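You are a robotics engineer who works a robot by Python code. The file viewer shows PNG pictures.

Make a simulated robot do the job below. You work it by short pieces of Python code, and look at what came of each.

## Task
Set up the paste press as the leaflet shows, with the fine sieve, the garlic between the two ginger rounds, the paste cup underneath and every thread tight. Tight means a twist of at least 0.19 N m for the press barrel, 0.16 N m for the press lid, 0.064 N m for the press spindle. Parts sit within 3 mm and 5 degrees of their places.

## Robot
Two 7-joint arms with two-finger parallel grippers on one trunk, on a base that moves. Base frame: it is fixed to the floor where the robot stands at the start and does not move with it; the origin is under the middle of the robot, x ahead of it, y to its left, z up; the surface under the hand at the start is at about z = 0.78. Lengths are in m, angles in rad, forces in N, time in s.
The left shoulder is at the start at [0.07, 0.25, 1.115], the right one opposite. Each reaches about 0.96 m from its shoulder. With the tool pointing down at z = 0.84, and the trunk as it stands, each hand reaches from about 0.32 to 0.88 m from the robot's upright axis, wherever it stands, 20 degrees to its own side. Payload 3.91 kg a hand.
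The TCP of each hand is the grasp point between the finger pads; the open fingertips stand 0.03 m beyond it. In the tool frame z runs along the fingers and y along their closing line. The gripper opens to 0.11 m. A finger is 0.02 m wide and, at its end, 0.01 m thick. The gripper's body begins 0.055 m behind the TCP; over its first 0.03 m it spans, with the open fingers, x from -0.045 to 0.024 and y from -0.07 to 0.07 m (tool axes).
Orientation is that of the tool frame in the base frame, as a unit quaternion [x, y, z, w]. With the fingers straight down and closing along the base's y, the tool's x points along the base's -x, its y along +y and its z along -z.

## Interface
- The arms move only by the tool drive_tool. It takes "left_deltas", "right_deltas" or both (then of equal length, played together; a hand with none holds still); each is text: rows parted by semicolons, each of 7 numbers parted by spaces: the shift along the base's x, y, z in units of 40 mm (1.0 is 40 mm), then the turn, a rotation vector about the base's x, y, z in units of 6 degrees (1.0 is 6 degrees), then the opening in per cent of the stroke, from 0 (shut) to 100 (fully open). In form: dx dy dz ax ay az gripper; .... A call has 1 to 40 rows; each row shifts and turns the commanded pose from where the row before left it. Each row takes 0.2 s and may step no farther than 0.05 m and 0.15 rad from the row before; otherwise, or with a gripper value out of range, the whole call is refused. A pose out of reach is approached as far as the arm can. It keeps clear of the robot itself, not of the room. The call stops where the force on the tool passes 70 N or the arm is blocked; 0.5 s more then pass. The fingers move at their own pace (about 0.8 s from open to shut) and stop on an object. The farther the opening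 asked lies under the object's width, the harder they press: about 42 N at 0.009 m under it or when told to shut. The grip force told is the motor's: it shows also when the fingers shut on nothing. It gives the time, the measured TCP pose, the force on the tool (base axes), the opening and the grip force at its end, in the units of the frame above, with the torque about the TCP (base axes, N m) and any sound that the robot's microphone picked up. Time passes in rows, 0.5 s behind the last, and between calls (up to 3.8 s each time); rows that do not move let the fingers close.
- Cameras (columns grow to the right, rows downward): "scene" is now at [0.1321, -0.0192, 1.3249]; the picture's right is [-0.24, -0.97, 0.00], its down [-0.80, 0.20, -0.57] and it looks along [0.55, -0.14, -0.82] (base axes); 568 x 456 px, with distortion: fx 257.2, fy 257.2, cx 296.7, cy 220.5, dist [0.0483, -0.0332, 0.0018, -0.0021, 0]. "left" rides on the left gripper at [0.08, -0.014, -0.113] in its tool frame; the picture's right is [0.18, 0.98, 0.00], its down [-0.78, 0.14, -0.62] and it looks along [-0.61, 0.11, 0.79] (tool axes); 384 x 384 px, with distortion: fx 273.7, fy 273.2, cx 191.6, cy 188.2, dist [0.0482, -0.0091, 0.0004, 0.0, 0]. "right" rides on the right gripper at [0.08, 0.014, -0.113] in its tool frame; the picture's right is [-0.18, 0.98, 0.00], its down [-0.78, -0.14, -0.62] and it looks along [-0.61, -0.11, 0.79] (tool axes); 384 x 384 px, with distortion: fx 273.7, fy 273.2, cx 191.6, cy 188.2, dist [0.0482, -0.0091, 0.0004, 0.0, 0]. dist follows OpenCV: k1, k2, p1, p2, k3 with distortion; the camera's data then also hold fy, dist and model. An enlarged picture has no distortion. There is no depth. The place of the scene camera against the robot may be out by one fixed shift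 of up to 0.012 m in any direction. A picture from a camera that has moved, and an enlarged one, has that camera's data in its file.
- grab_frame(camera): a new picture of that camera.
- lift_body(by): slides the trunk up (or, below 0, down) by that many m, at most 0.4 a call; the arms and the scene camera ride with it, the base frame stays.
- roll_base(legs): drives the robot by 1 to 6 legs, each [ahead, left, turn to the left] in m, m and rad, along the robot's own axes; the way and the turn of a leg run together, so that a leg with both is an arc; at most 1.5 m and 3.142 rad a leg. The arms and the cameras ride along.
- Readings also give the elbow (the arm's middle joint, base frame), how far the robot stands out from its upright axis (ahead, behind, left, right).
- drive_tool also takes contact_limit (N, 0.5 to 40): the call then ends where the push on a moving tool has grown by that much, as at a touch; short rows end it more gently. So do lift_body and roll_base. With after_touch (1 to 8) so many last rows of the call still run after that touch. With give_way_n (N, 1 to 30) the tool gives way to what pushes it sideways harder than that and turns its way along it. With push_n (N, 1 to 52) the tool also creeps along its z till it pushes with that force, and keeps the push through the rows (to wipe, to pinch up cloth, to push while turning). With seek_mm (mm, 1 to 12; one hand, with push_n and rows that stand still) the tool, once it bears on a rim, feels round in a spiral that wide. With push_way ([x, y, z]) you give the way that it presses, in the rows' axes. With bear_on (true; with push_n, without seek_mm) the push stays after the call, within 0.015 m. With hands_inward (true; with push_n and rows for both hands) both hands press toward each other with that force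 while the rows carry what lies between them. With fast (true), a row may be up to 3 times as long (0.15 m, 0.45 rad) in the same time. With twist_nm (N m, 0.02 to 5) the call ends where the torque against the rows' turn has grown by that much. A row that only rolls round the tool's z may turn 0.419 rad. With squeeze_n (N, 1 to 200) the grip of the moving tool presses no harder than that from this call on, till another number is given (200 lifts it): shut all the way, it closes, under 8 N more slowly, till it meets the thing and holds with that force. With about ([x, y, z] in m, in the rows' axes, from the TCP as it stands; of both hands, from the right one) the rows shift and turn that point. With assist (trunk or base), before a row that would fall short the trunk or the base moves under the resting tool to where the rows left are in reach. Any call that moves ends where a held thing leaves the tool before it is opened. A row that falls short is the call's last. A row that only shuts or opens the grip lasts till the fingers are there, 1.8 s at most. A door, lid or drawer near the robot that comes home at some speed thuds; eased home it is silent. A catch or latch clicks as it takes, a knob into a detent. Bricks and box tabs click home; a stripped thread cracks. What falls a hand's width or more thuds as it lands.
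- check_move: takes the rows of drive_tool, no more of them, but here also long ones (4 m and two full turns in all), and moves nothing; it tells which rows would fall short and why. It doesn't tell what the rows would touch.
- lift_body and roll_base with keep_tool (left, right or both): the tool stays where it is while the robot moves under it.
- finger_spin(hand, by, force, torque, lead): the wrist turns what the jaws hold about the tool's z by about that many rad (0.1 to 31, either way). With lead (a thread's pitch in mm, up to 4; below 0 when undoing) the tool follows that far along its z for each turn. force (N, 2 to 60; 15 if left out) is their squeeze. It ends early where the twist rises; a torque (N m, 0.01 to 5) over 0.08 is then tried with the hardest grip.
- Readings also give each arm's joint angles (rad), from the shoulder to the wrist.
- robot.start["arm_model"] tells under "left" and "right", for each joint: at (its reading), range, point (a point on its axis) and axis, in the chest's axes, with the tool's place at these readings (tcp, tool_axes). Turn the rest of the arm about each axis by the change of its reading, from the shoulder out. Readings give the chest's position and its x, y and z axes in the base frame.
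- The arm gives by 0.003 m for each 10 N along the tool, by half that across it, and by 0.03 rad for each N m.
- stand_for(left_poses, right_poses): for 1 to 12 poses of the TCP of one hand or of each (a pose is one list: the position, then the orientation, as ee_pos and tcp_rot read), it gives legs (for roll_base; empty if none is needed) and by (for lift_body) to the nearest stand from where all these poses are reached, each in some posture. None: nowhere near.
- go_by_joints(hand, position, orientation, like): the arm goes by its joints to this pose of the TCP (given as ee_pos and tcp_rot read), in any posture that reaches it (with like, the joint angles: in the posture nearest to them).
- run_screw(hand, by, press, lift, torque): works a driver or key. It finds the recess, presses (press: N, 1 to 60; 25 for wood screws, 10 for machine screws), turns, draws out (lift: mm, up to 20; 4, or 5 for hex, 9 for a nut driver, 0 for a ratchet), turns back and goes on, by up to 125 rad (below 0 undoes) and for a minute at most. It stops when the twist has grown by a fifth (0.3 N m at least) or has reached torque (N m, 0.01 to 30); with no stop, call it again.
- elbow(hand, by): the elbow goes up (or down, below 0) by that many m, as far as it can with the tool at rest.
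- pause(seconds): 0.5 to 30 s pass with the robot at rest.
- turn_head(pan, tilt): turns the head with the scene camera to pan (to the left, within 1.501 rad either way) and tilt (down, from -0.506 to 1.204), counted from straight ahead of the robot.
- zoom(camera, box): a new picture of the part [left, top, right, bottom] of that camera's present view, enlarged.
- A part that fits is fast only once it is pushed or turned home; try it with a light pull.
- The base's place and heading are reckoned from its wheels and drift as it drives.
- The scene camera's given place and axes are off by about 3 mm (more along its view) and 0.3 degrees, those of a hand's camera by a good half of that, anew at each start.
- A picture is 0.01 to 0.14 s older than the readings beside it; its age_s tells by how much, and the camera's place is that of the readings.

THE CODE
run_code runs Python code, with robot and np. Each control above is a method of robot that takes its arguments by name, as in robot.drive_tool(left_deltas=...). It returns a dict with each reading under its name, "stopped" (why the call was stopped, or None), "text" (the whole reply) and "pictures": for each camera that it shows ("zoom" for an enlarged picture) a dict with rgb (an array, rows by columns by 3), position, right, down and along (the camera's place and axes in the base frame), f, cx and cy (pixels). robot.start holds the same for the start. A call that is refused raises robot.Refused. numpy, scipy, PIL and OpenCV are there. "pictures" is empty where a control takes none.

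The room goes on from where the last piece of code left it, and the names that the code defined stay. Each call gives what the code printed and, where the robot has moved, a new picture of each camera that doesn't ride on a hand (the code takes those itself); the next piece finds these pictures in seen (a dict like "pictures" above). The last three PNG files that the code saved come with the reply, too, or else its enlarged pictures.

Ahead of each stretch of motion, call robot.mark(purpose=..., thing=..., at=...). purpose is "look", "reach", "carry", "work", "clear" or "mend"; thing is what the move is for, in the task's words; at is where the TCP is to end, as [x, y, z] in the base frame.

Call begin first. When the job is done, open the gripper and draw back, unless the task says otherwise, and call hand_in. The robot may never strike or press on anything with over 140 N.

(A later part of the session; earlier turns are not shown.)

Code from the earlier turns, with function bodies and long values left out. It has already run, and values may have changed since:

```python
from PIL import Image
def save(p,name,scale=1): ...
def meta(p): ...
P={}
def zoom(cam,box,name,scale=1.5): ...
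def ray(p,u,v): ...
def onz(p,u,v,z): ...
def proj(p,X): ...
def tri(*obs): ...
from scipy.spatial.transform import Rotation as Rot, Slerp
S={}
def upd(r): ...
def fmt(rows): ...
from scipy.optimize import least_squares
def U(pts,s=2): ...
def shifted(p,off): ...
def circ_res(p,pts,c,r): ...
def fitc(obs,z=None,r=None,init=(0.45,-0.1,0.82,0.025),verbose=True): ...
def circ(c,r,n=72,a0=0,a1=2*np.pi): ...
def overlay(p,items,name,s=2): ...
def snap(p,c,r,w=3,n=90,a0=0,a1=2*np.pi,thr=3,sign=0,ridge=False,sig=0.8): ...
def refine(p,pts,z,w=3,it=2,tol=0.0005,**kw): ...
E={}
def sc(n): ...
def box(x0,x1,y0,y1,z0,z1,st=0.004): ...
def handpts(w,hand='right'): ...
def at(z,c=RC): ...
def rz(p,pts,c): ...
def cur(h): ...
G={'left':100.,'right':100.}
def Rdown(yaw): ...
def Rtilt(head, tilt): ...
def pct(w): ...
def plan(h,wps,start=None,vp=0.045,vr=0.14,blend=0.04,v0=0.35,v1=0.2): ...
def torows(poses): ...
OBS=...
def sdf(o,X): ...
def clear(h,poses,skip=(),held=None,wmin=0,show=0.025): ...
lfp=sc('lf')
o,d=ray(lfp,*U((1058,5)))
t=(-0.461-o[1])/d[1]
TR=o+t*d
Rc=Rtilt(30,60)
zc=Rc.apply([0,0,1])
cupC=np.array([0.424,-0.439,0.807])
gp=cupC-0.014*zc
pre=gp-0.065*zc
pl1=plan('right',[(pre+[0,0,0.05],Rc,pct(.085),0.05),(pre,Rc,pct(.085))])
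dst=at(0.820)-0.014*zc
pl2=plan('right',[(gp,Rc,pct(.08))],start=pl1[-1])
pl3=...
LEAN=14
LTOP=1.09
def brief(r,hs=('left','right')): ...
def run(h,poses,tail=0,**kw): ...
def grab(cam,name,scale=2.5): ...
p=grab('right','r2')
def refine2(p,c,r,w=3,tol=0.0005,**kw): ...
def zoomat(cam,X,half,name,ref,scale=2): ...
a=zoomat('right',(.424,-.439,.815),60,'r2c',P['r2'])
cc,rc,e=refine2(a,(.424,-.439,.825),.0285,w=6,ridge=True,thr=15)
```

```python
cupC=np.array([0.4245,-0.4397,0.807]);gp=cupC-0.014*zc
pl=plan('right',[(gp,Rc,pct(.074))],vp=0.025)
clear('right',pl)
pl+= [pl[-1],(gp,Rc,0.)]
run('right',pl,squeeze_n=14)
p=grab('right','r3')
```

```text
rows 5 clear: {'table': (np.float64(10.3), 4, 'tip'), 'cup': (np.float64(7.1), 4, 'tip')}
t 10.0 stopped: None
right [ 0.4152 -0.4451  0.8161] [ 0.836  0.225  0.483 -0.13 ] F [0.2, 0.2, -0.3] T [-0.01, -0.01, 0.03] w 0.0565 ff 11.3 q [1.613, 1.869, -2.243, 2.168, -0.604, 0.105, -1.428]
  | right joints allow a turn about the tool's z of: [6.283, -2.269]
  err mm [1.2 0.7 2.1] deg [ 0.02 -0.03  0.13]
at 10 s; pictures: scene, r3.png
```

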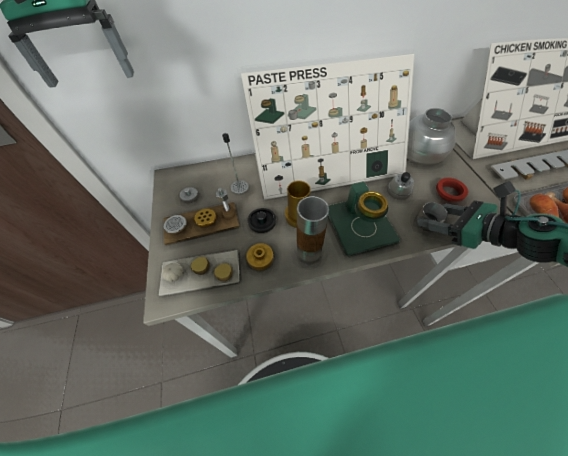

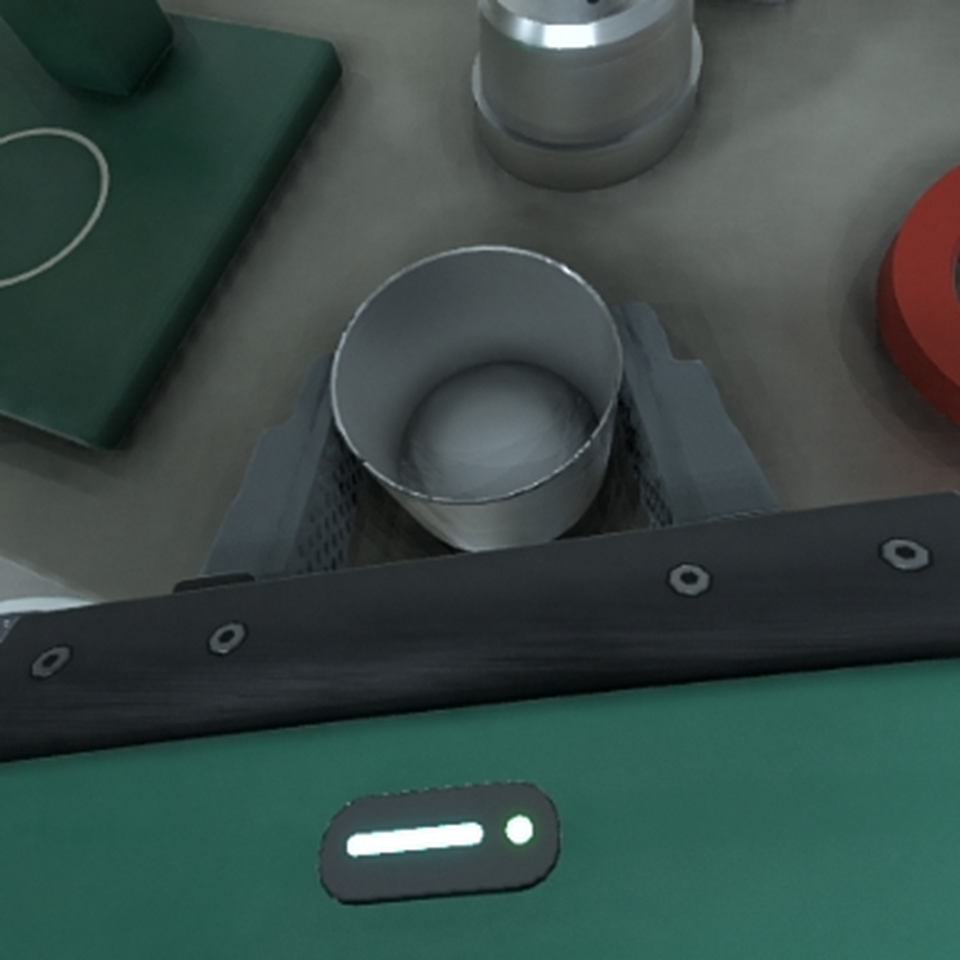

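```python
a=zoomat('right',at(.794),45,'r3w',P['r3']);cw3,rw,e=refine2(a,at(.794),.03,w=12,ridge=True,thr=25);E['white'].append(('r3w',e))
a=zoomat('right',(.424,-.439,.82),70,'r3c',P['r3']);cc3,rc,e=refine2(a,(.4245,-.4397,.825),.0285,w=12,ridge=True,thr=15)
for n in('r0','r1','r2','r3'): print(n,meta(P[n])['position'],meta(P[n])['along'])
p,R=cur('right');print(R.inv().apply(P['r3']['position']-p),R.inv().apply(P['r3']['along']))
for z in(.792,.793,.794): fitc([(P['r3w'],E['white'][-1][1])],z=z)
for z in(.824,.825,.826): fitc([(P['r3c'],e)],z=z)
```

```text
50 pts c [ 0.4408 -0.2663  0.794 ] r 0.0301 rms 0.02
86 pts c [ 0.4244 -0.4394  0.825 ] r 0.0284 rms 0.11
r0 [ 0.3233 -0.1182  1.1672] [ 0.6048 -0.111  -0.7886]
r1 [ 0.323  -0.3348  1.169 ] [ 0.6022 -0.1104 -0.7907]
r2 [ 0.3199 -0.5153  0.9715] [ 0.2708  0.2911 -0.9176]
r3 [ 0.37   -0.4868  0.9413] [ 0.2735  0.2873 -0.918 ]
[ 0.07848356  0.01337849 -0.11453522] [-0.6051104  -0.11120306  0.78837988]
c [ 0.4418 -0.2633  0.792 ] r 0.0305 rms mm 0.02
c [ 0.4413 -0.2648  0.793 ] r 0.0303 rms mm 0.02
c [ 0.4408 -0.2663  0.794 ] r 0.0301 rms mm 0.02
c [ 0.4249 -0.439   0.824 ] r 0.0286 rms mm 0.11
c [ 0.4244 -0.4394  0.825 ] r 0.0284 rms mm 0.11
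c [ 0.424  -0.4398  0.826 ] r 0.0281 rms mm 0.11
at 10 s; pictures: r3w.png, r3c.png
```

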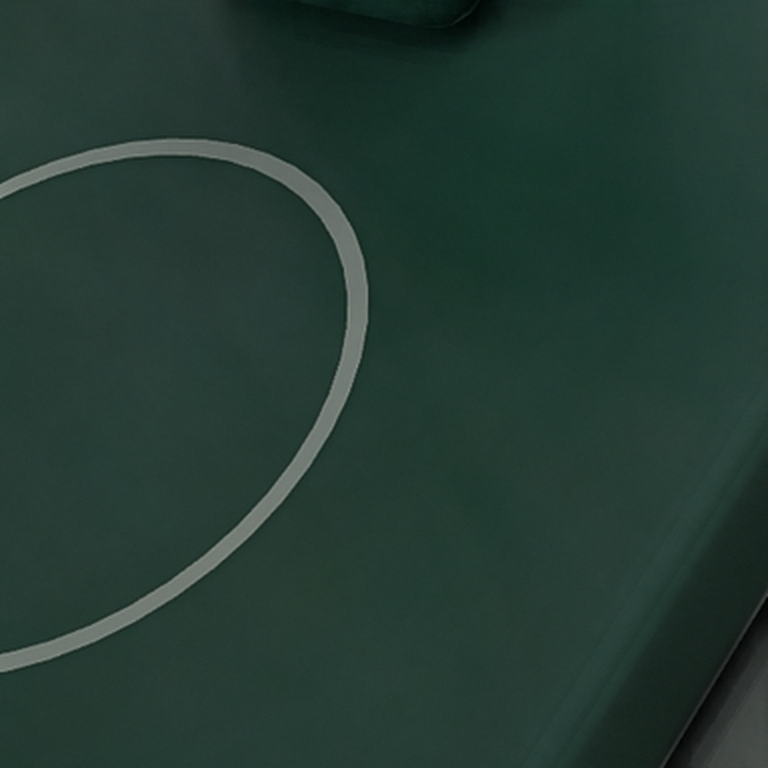

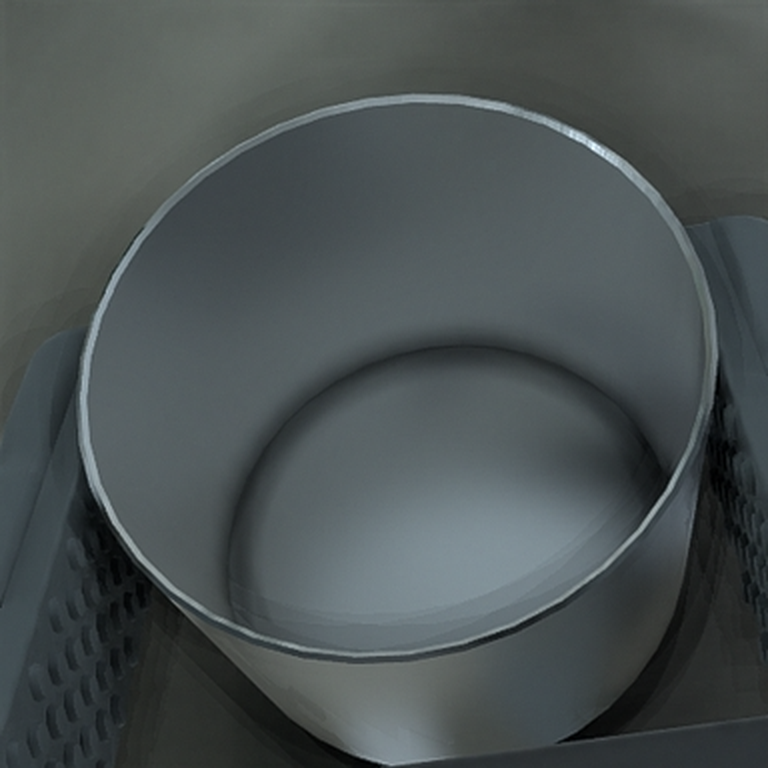

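```python
C={'right':(gp+np.array([.0006,.0005,.0012]),Rc),'left':(np.array([0.656,0.207,1.1348]),Rot.from_quat([0,1,0,-0.001]))}
def meas(h): return np.array(S[h+'_ee_pos'],float),Rot.from_quat(S[h+'_tcp_rot'])
def cur(h): return C[h]
def run(h,poses,tail=0,resync=False,**kw):
    rows=torows(poses)+[[0]*6+[poses[-1][2]]]*tail
    r=upd(robot.drive_tool(**{h+'_deltas':fmt(rows)},**kw));G[h]=poses[-1][2];brief(r,(h,))
    p,R=meas(h);print('  err mm',np.round(1000*(p-poses[-1][0]),1),'deg',np.round(np.degrees((R*poses[-1][1].inv()).as_rotvec()),2))
    C[h]=(p,R) if (r.get('stopped') or resync) else poses[-1][:2]
    return r
p0=C['right'][0];dst=p0+[0.0163,0.1724,0.0135]
robot.mark(purpose='carry',thing='paste cup',at=list(map(float,dst)))
pl=plan('right',[(p0+[-.004,0,.024],None,None,.014),(dst+[-0.052,-0.06,.008],None,None,0.05),(dst+[0,0,.0045],None,None)],vp=0.03)
clear('right',pl,skip=['cup'],wmin=.058)
print([np.round(x[0]-p0,3).tolist() for x in pl])
run('right',pl)
p=grab('right','r4');P['s2']=robot.grab_frame(camera='scene')['pictures']['scene']
zoom('scene',[325,185,415,260],'s2c',2)
```

```text
rows 9 clear: {'plate': (np.float64(15.5), 8, 'tip'), 'post': (np.float64(13.5), 8, 'tip'), 'collar': (np.float64(8.1), 8, 'fing'), 'ring': (np.float64(11.3), 8, 'fing'), 'table': (np.float64(16.6), 0, 'tip')}
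[[0.0, 0.0, 0.0], [-0.003, 0.0, 0.015], [-0.01, 0.021, 0.024], [-0.018, 0.049, 0.023], [-0.025, 0.077, 0.022], [-0.026, 0.106, 0.021], [-0.017, 0.133, 0.02], [-0.001, 0.152, 0.019], [0.01, 0.165, 0.018], [0.016, 0.172, 0.018]]
t 12.6 stopped: None
right [ 0.4279 -0.2738  0.8384] [ 0.838  0.236  0.477 -0.121] F [3.3, -6.6, 19.6] T [-0.85, 0.53, 0.29] w 0.0452 ff 3.6 q [1.07, 1.492, -1.758, 2.457, -0.155, -0.529, -1.775]
  | right joints allow a turn about the tool's z of: [4.712, -1.396]
  err mm [-3.  -0.9  5.2] deg [-1.64  0.26  0.72]
at 13 s; pictures: scene, r4.png, s2c.png
```

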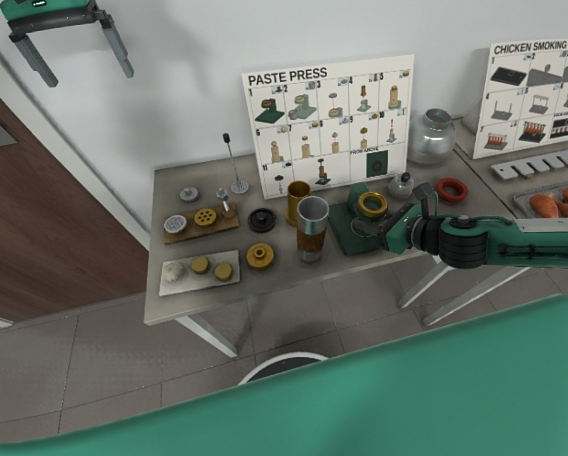

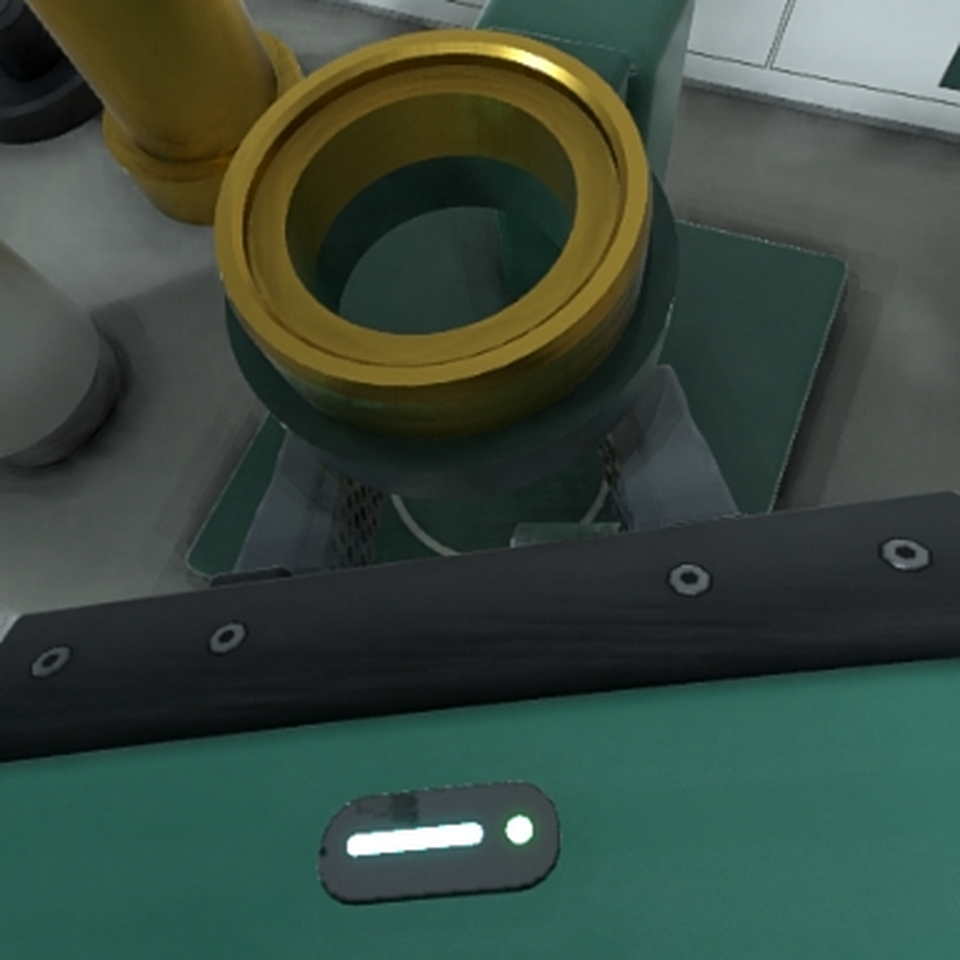

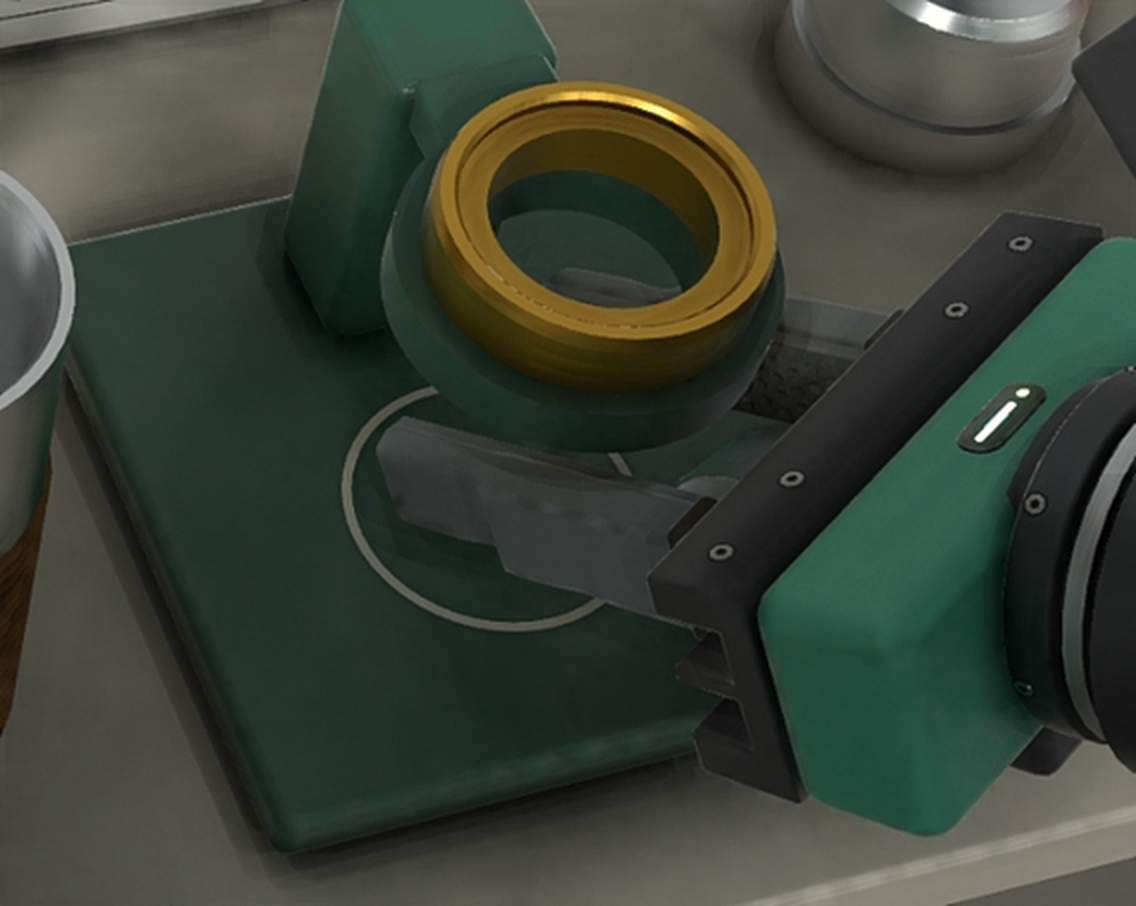

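```python
def bright(name,g=0.6):
    a=np.asarray(Image.open(name)).astype(float)/255;Image.fromarray((255*a**g).astype(np.uint8)).save(name)
zoom('right',[130,150,290,260],'r4z',2.5);bright('r4z.png')
zoom('scene',[362,210,412,255],'s2z',2);bright('s2z.png')
zoom('scene',[320,170,480,290],'s2w',2)
```

```text
at 17 s; pictures: r4z.png, s2z.png, s2w.png
```

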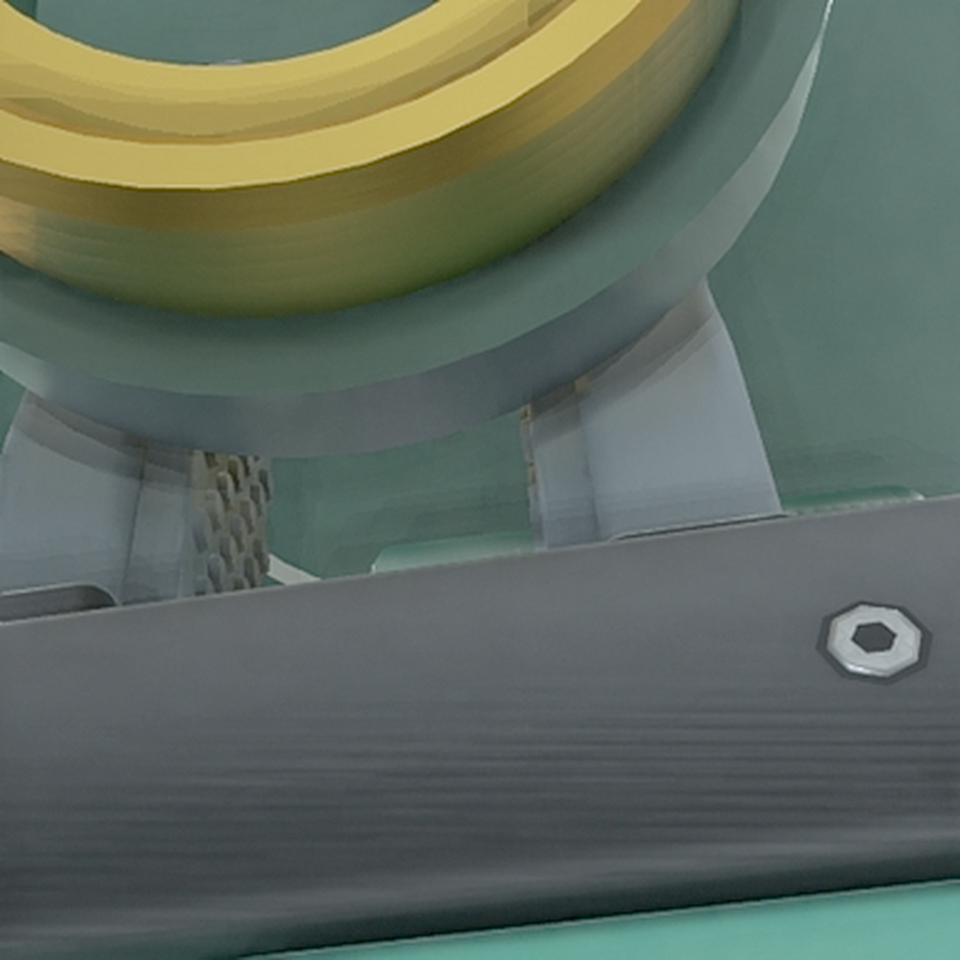

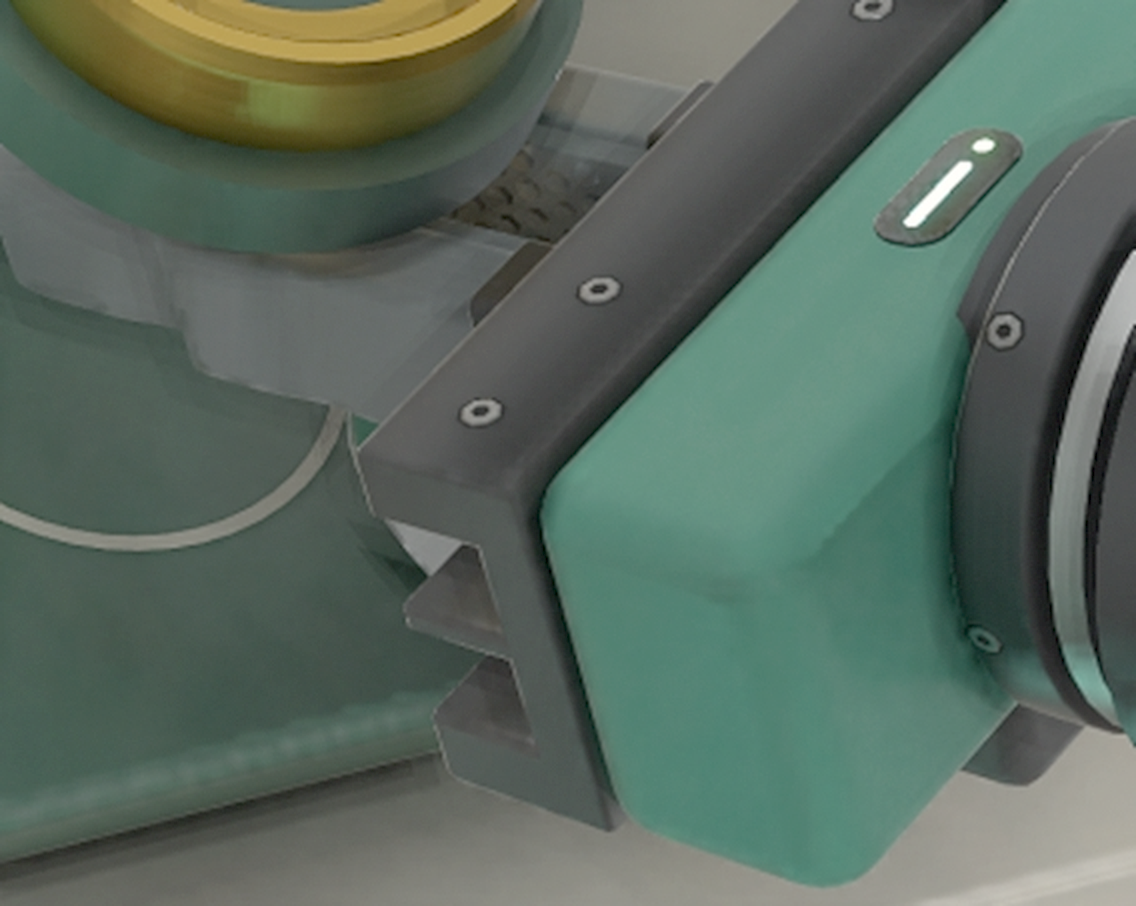

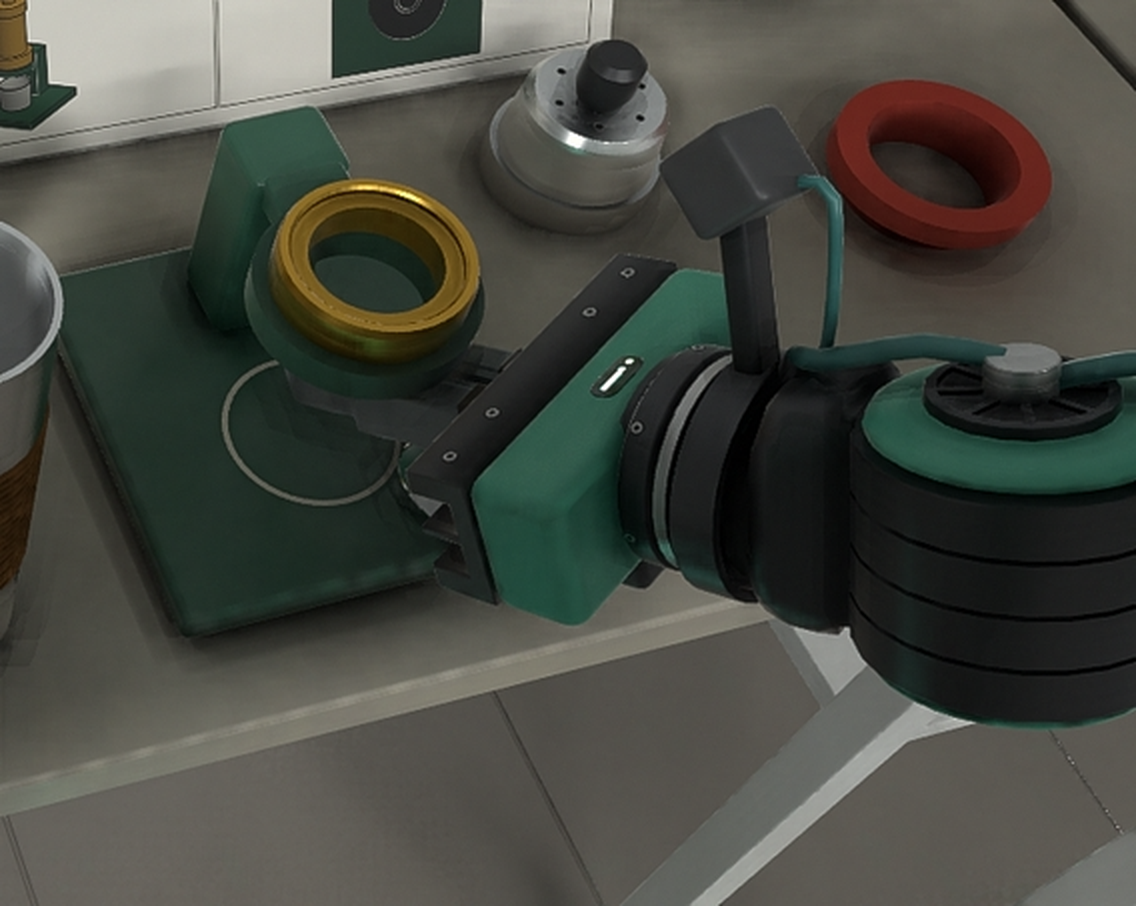

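```python
r=robot.grab_frame(camera='right');print(r['text'][:600]);P['r5']=r['pictures']['right'];save(P['r5'],'r5.png',2.5);bright('r5.png')
zoom('right',[70,0,280,190],'r5ring',2)
c,rr,e=refine2(P['r5ring'],at(.889),.021,w=8,thr=3)
c,rr,e=refine2(sc('s2c'),at(.889),.021,w=5,thr=3)
zoom('scene',[355,205,415,255],'s3z',2);bright('s3z.png')
zoom('right',[130,150,330,260],'r5z',2.5);bright('r5z.png')
```

```text
taken
90 pts c [ 0.4419 -0.2676  0.889 ] r 0.0211 rms 0.03
90 pts c [ 0.4415 -0.2661  0.889 ] r 0.0210 rms 0.04
at 17 s; pictures: r5ring.png, s3z.png, r5z.png
```

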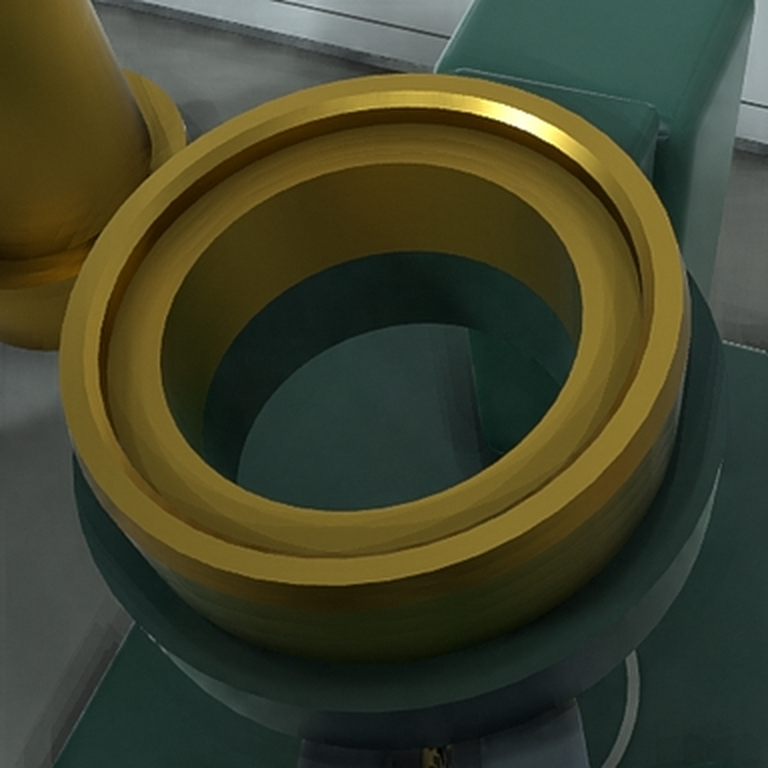

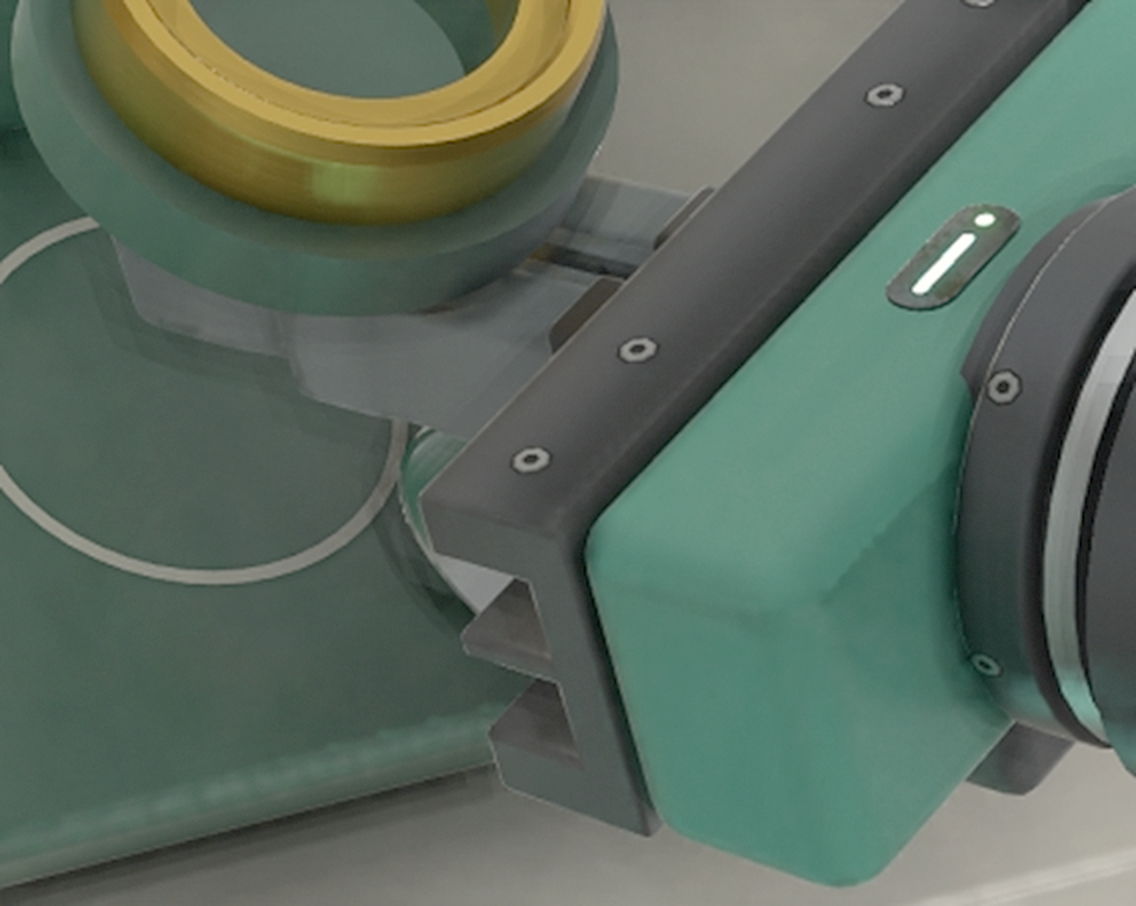

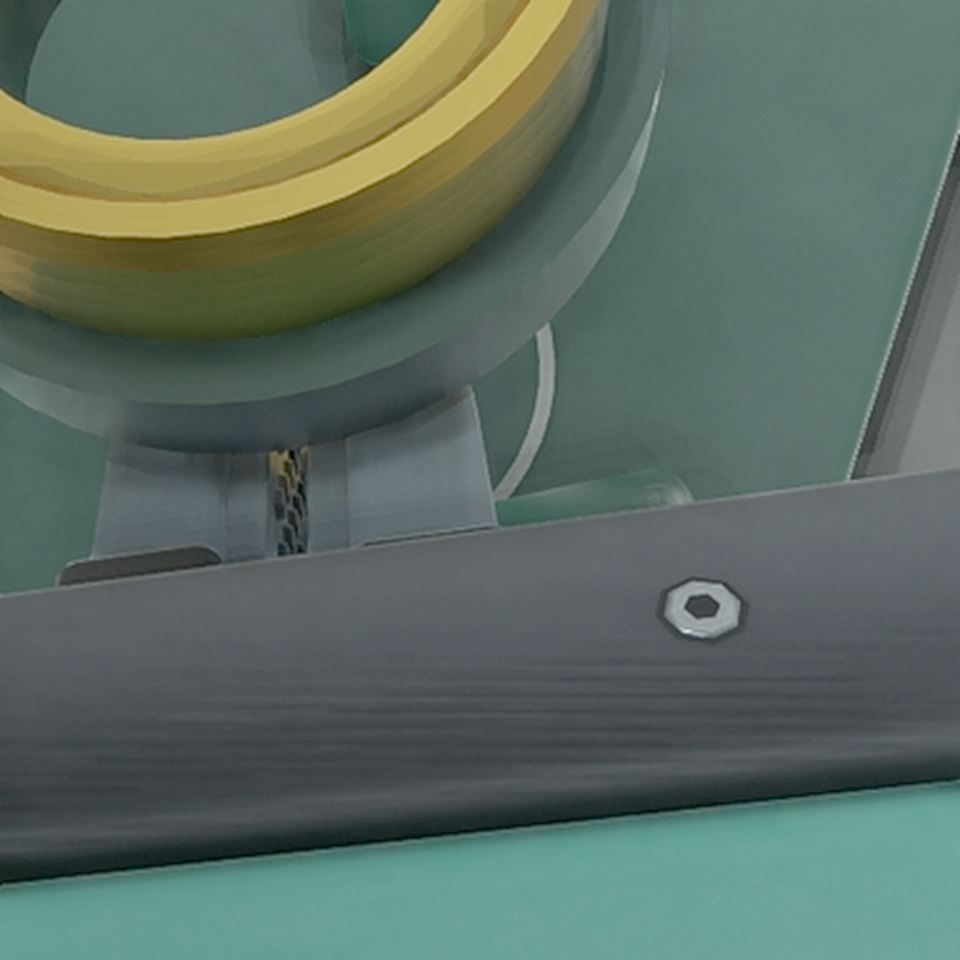

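```python
def cyl_circle(c,ax,r,n=120):
    ax=ax/np.linalg.norm(ax);u=np.cross(ax,[0,0,1.]);u/=np.linalg.norm(u);v=np.cross(ax,u);a=np.linspace(0,2*np.pi,n)
    return c+r*(np.cos(a)[:,None]*u+np.sin(a)[:,None]*v)
def ray_circle_dist(p,uv,X):
    o,d=ray(p,*uv);Y=X-o;return np.min(np.linalg.norm(Y-np.outer(Y@d,d),axis=1))
def ray_axis_dist(p,uv,c,ax):
    o,d=ray(p,*uv);n=np.cross(d,ax);return abs((c-o)@n)/np.linalg.norm(n)
rim_s=U([(430,428),(412,450),(401,485),(420,540),(450,580),(480,612)])
sil=U([(497,502),(580,486),(655,471)],2.5);bot=U([(672,474),(692,498)],2.5)
def f(x):
    ax=np.array([np.cos(x[2]),np.sin(x[2]),0]);c=np.array([x[0],x[1],x[3]])
    A=cyl_circle(c+.022*ax,ax,.0285,2000);B=cyl_circle(c-.022*ax,ax,.0285,2000)
    return [ray_circle_dist(sc('s3z'),uv,A) for uv in rim_s]+[ray_axis_dist(P['r5z'],uv,c,ax)-.029 for uv in sil]+[ray_circle_dist(P['r5z'],uv,B) for uv in bot]+[0.1*(x[3]-.823)]
s=least_squares(f,[.396,-.315,np.radians(120),.823],x_scale=[.001,.001,.02,.001],diff_step=1e-4)
print(s.x,np.degrees(s.x[2]),np.round(1000*np.array(s.fun),2))
x=s.x;ax=np.array([np.cos(x[2]),np.sin(x[2]),0]);cL=np.array([x[0],x[1],x[3]])
its=[cyl_circle(cL+.022*ax,ax,.0285),cyl_circle(cL-.022*ax,ax,.0285),box(.384,.531,-.336,-.198,.794,.7941)]
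overlay(sc('s3z'),its,'o1.png');overlay(P['r5'],its,'o2.png')
p,R=meas('right');print('tool frame',R.inv().apply(cL-p),R.inv().apply(ax))
print('cam-derived',P['r5']['position']-R.apply([.0795,.0137,-.1138]),P['r4']['position']-R.apply([.0795,.0137,-.1138]))
```

```text
[ 0.40023247 -0.31538388  2.16079595  0.81975792] 123.80448814556638 [ 0.36  0.29  1.11  0.43  0.43  0.88 -0.43 -0.34 -0.19  1.53  1.34 -0.32]
tool frame [-0.03960981  0.02118246 -0.02871594] [-0.00852224 -0.99831433 -0.05740965]
cam-derived [ 0.4289973  -0.27549847  0.84061635] [ 0.4277973  -0.27399847  0.83801635]
at 17 s; pictures: o1.png, o2.png
```

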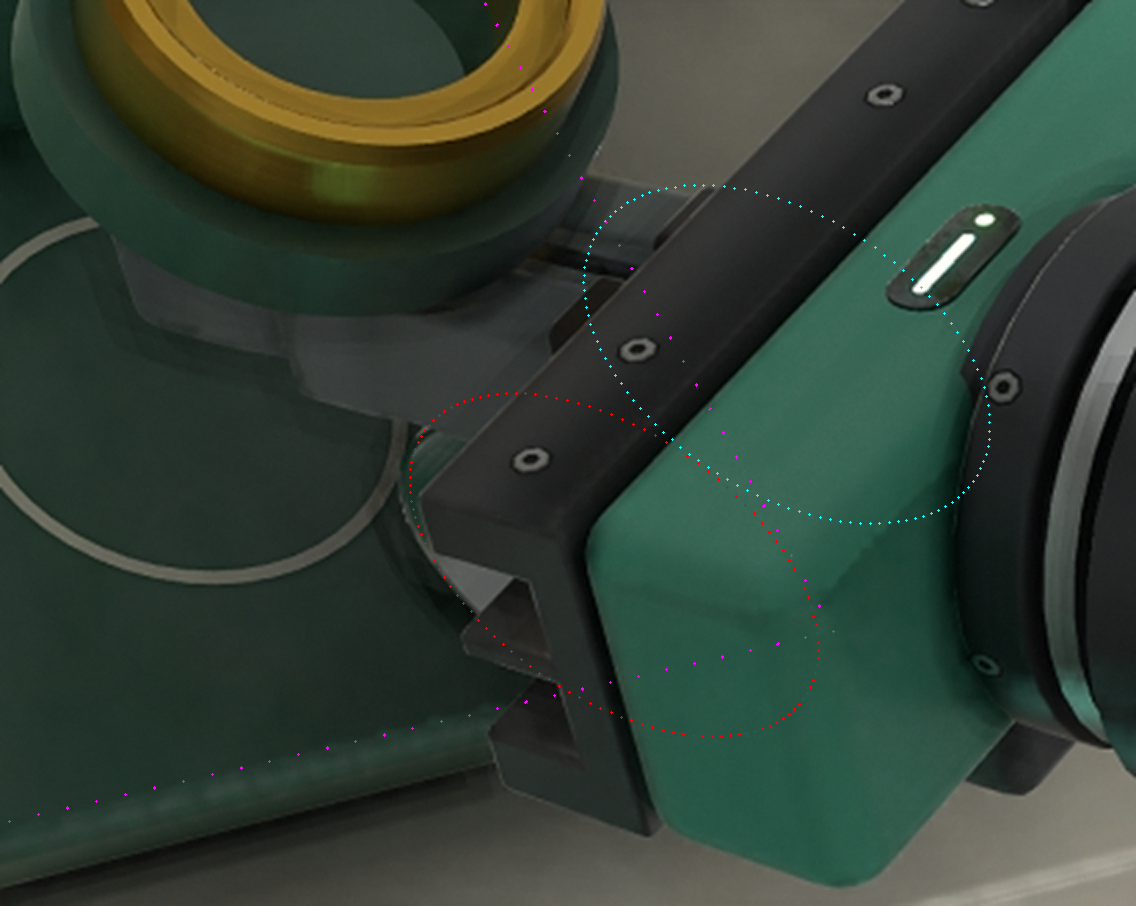

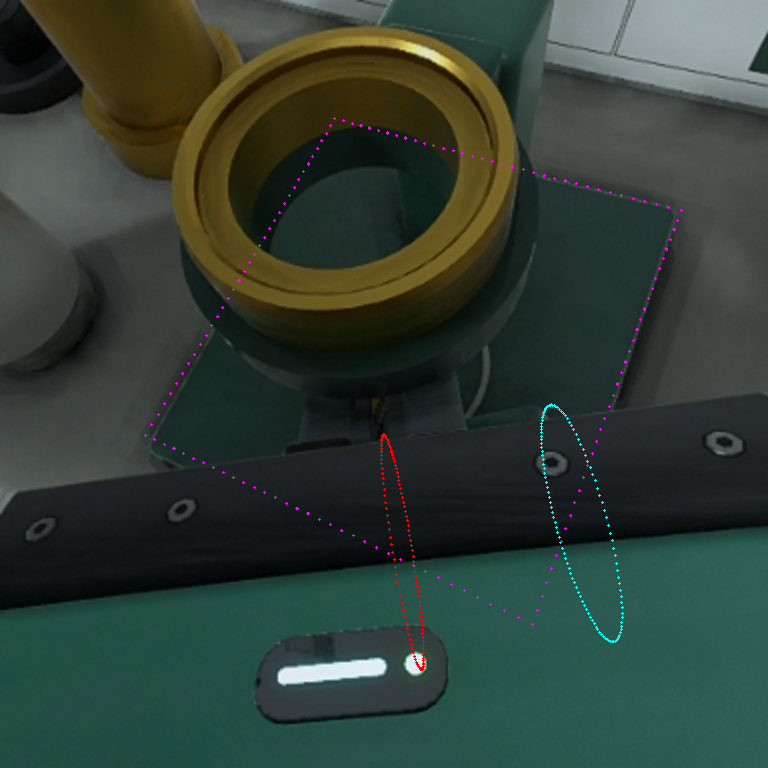

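```python
r=upd(robot.pause(seconds=0.5));brief(r,('right',));print(C['right'][0])
```

```text
t 17.1 stopped: None
right [ 0.4293 -0.274   0.8392] [ 0.839  0.236  0.475 -0.119] F [5.7, -9.9, 28.9] T [-0.91, 0.85, 0.41] w 0.0005 ff 6.2 q [1.066, 1.494, -1.752, 2.461, -0.147, -0.534, -1.782]
[ 0.4309     -0.27286218  0.8332    ]
at 17 s; pictures: scene
```

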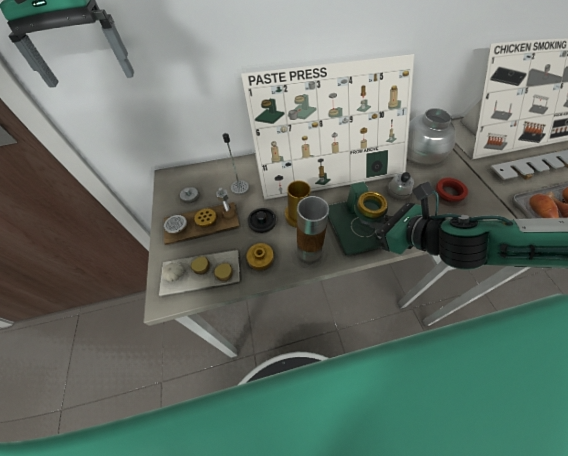

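```python
robot.mark(purpose='mend',thing='paste cup',at=[0.429,-0.274,0.839])
pm,Rm=meas('right');p0,R0=C['right']
tgt=np.array([0.4295,-0.274,0.8388])
pl=[(p0+(tgt-p0)*t,Rot.from_rotvec((Rm*R0.inv()).as_rotvec()*t*0.8)*R0,0.) for t in np.linspace(0,1,5)]
r=run('right',pl,tail=3)
```

```text
t 18.6 stopped: None
right [ 0.4291 -0.2741  0.8392] [ 0.84   0.236  0.474 -0.116] F [1.0, -2.4, 6.2] T [-0.34, 0.37, 0.16] w 0.0008 ff 4.7 q [1.068, 1.494, -1.751, 2.466, -0.131, -0.543, -1.798]
  | right joints allow a turn about the tool's z of: [4.887, -1.222]
  err mm [-0.4 -0.1  0.4] deg [-0.71  0.16 -0.05]
at 19 s; pictures: scene
```

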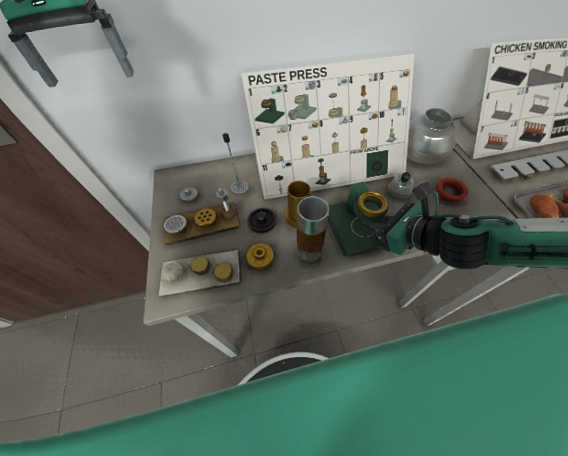

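```python
p0,R0=C['right'];piv=np.array([0.41,-0.285,0.8647]);rv=np.radians(2.3)*np.array([-0.5,0.866,0])+np.radians([-0.3,-0.2,0])
pl=[]
for t in np.linspace(0,1,5):
    Q=Rot.from_rotvec(rv*t);pl.append((piv+Q.apply(p0-piv)+np.array([0,0,.0005])*t,Q*R0,0.))
r=run('right',pl,tail=3)
zoom('scene',[355,205,415,255],'s3z',2);bright('s3z.png')
zoom('right',[130,150,330,260],'r5z',2.5);bright('r5z.png')
```

```text
t 20.1 stopped: None
right [ 0.428  -0.2751  0.8391] [ 0.848  0.239  0.459 -0.111] F [2.0, -2.9, 4.7] T [-0.15, 0.03, 0.11] w 0.0002 ff 2.2 q [1.087, 1.492, -1.752, 2.471, -0.037, -0.557, -1.873]
  | right joints allow a turn about the tool's z of: [4.887, -1.222]
  err mm [-0.7 -0.4  0.7] deg [-0.42  0.07 -0.04]
at 20 s; pictures: scene, s3z.png, r5z.png
```

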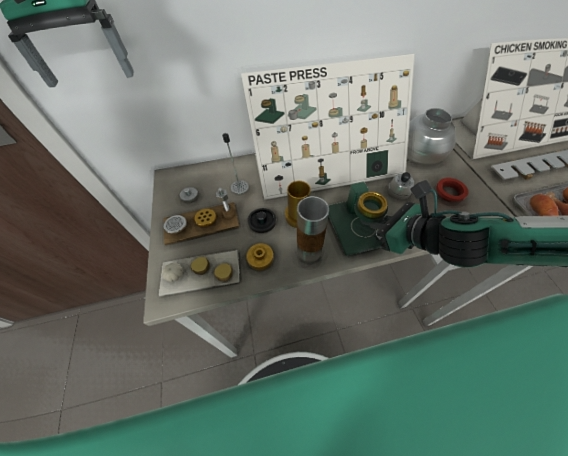

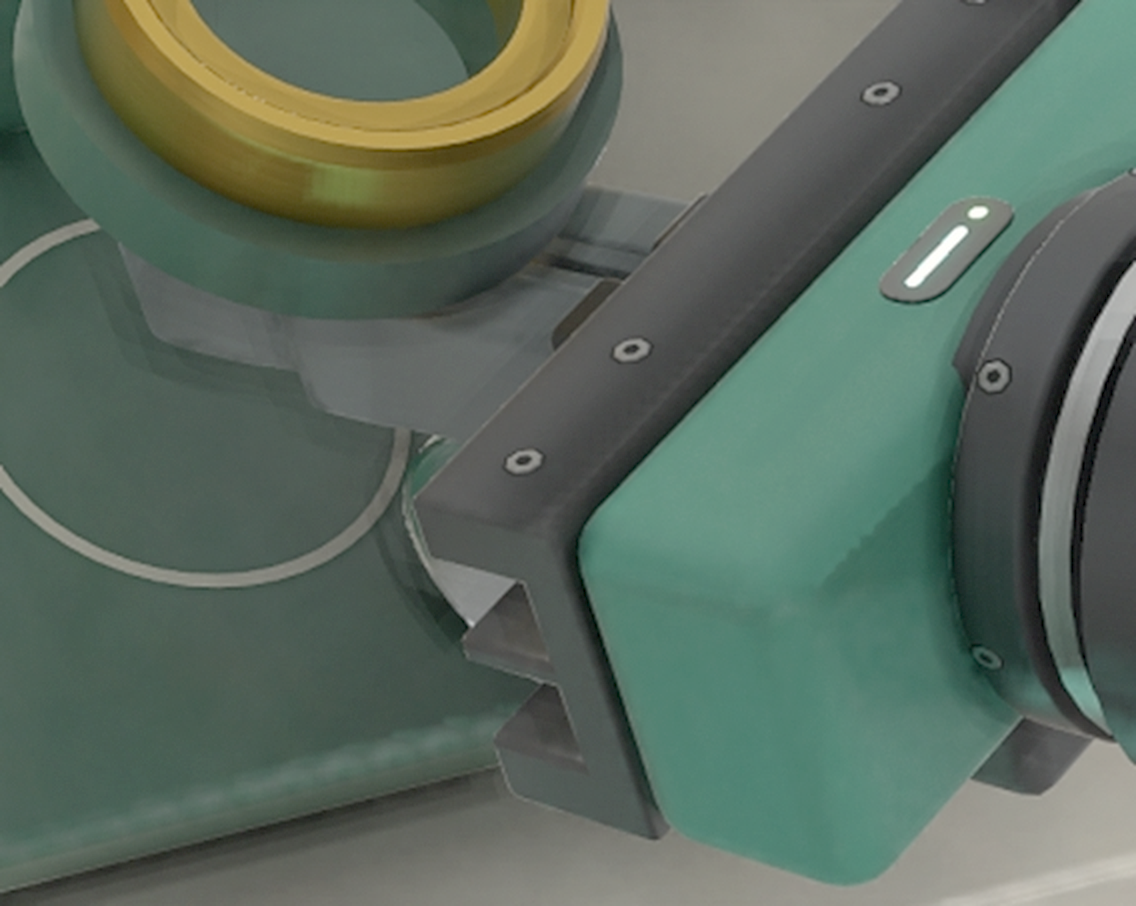

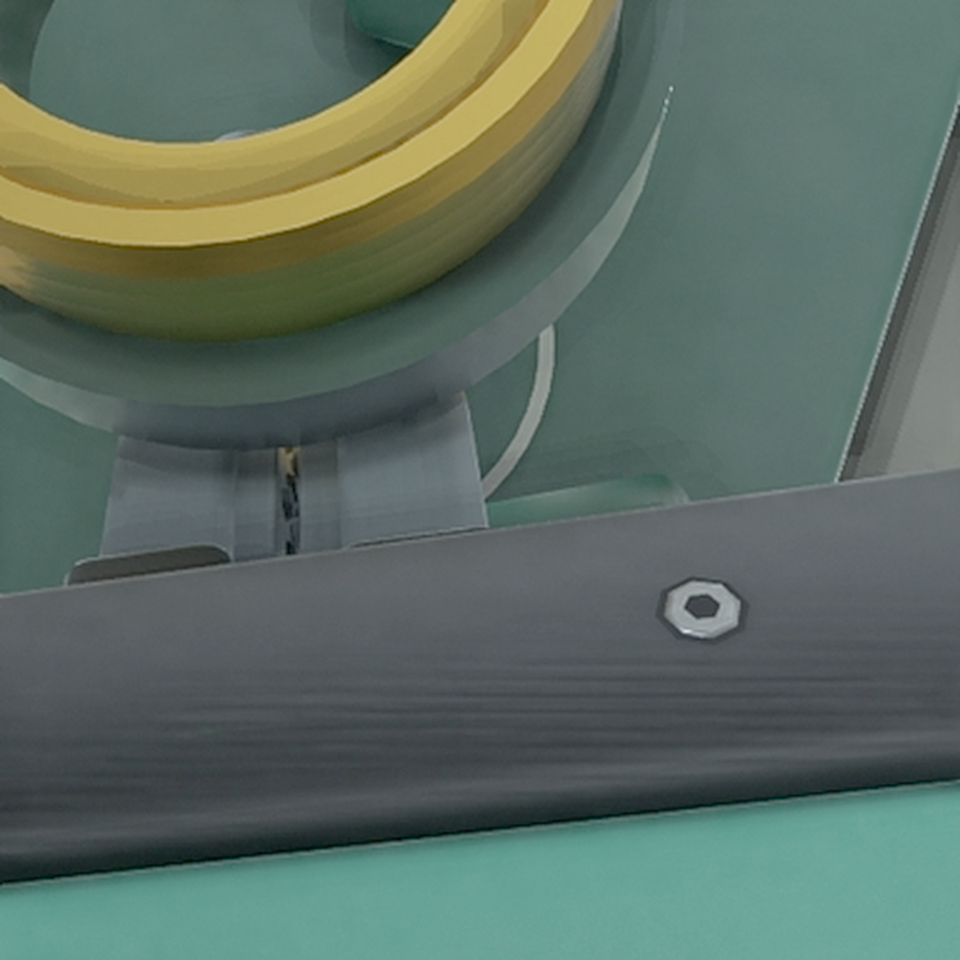

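```python
p0,R0=C['right']
pl=[(p0+np.array([.0008,-.0005,.002])*t,R0,0.) for t in np.linspace(0,1,4)]
r=run('right',pl,tail=3)
zoom('scene',[355,205,415,255],'s3z',2);bright('s3z.png')
zoom('right',[130,150,330,260],'r5z',2.5);bright('r5z.png')
```

```text
t 20.8 stopped: stopped in row 2 (right hand): the held thing left the tool; the commanded pose is now the measured one
right [ 0.4279 -0.275   0.8391] [ 0.848  0.24   0.458 -0.112] F [0.9, -3.3, 0.1] T [-0.02, 0.02, 0.09] w 0.0001 ff 2.2 q [1.089, 1.494, -1.752, 2.471, -0.03, -0.557, -1.88]
  | right joints allow a turn about the tool's z of: [4.887, -1.222]
  | stopped in row 2 (right hand): the held thing left the tool; the commanded pose is now the measured one
  err mm [-1.6  0.2 -1.3] deg [-0.4   0.19  0.12]
at 21 s; pictures: scene, s3z.png, r5z.png
```

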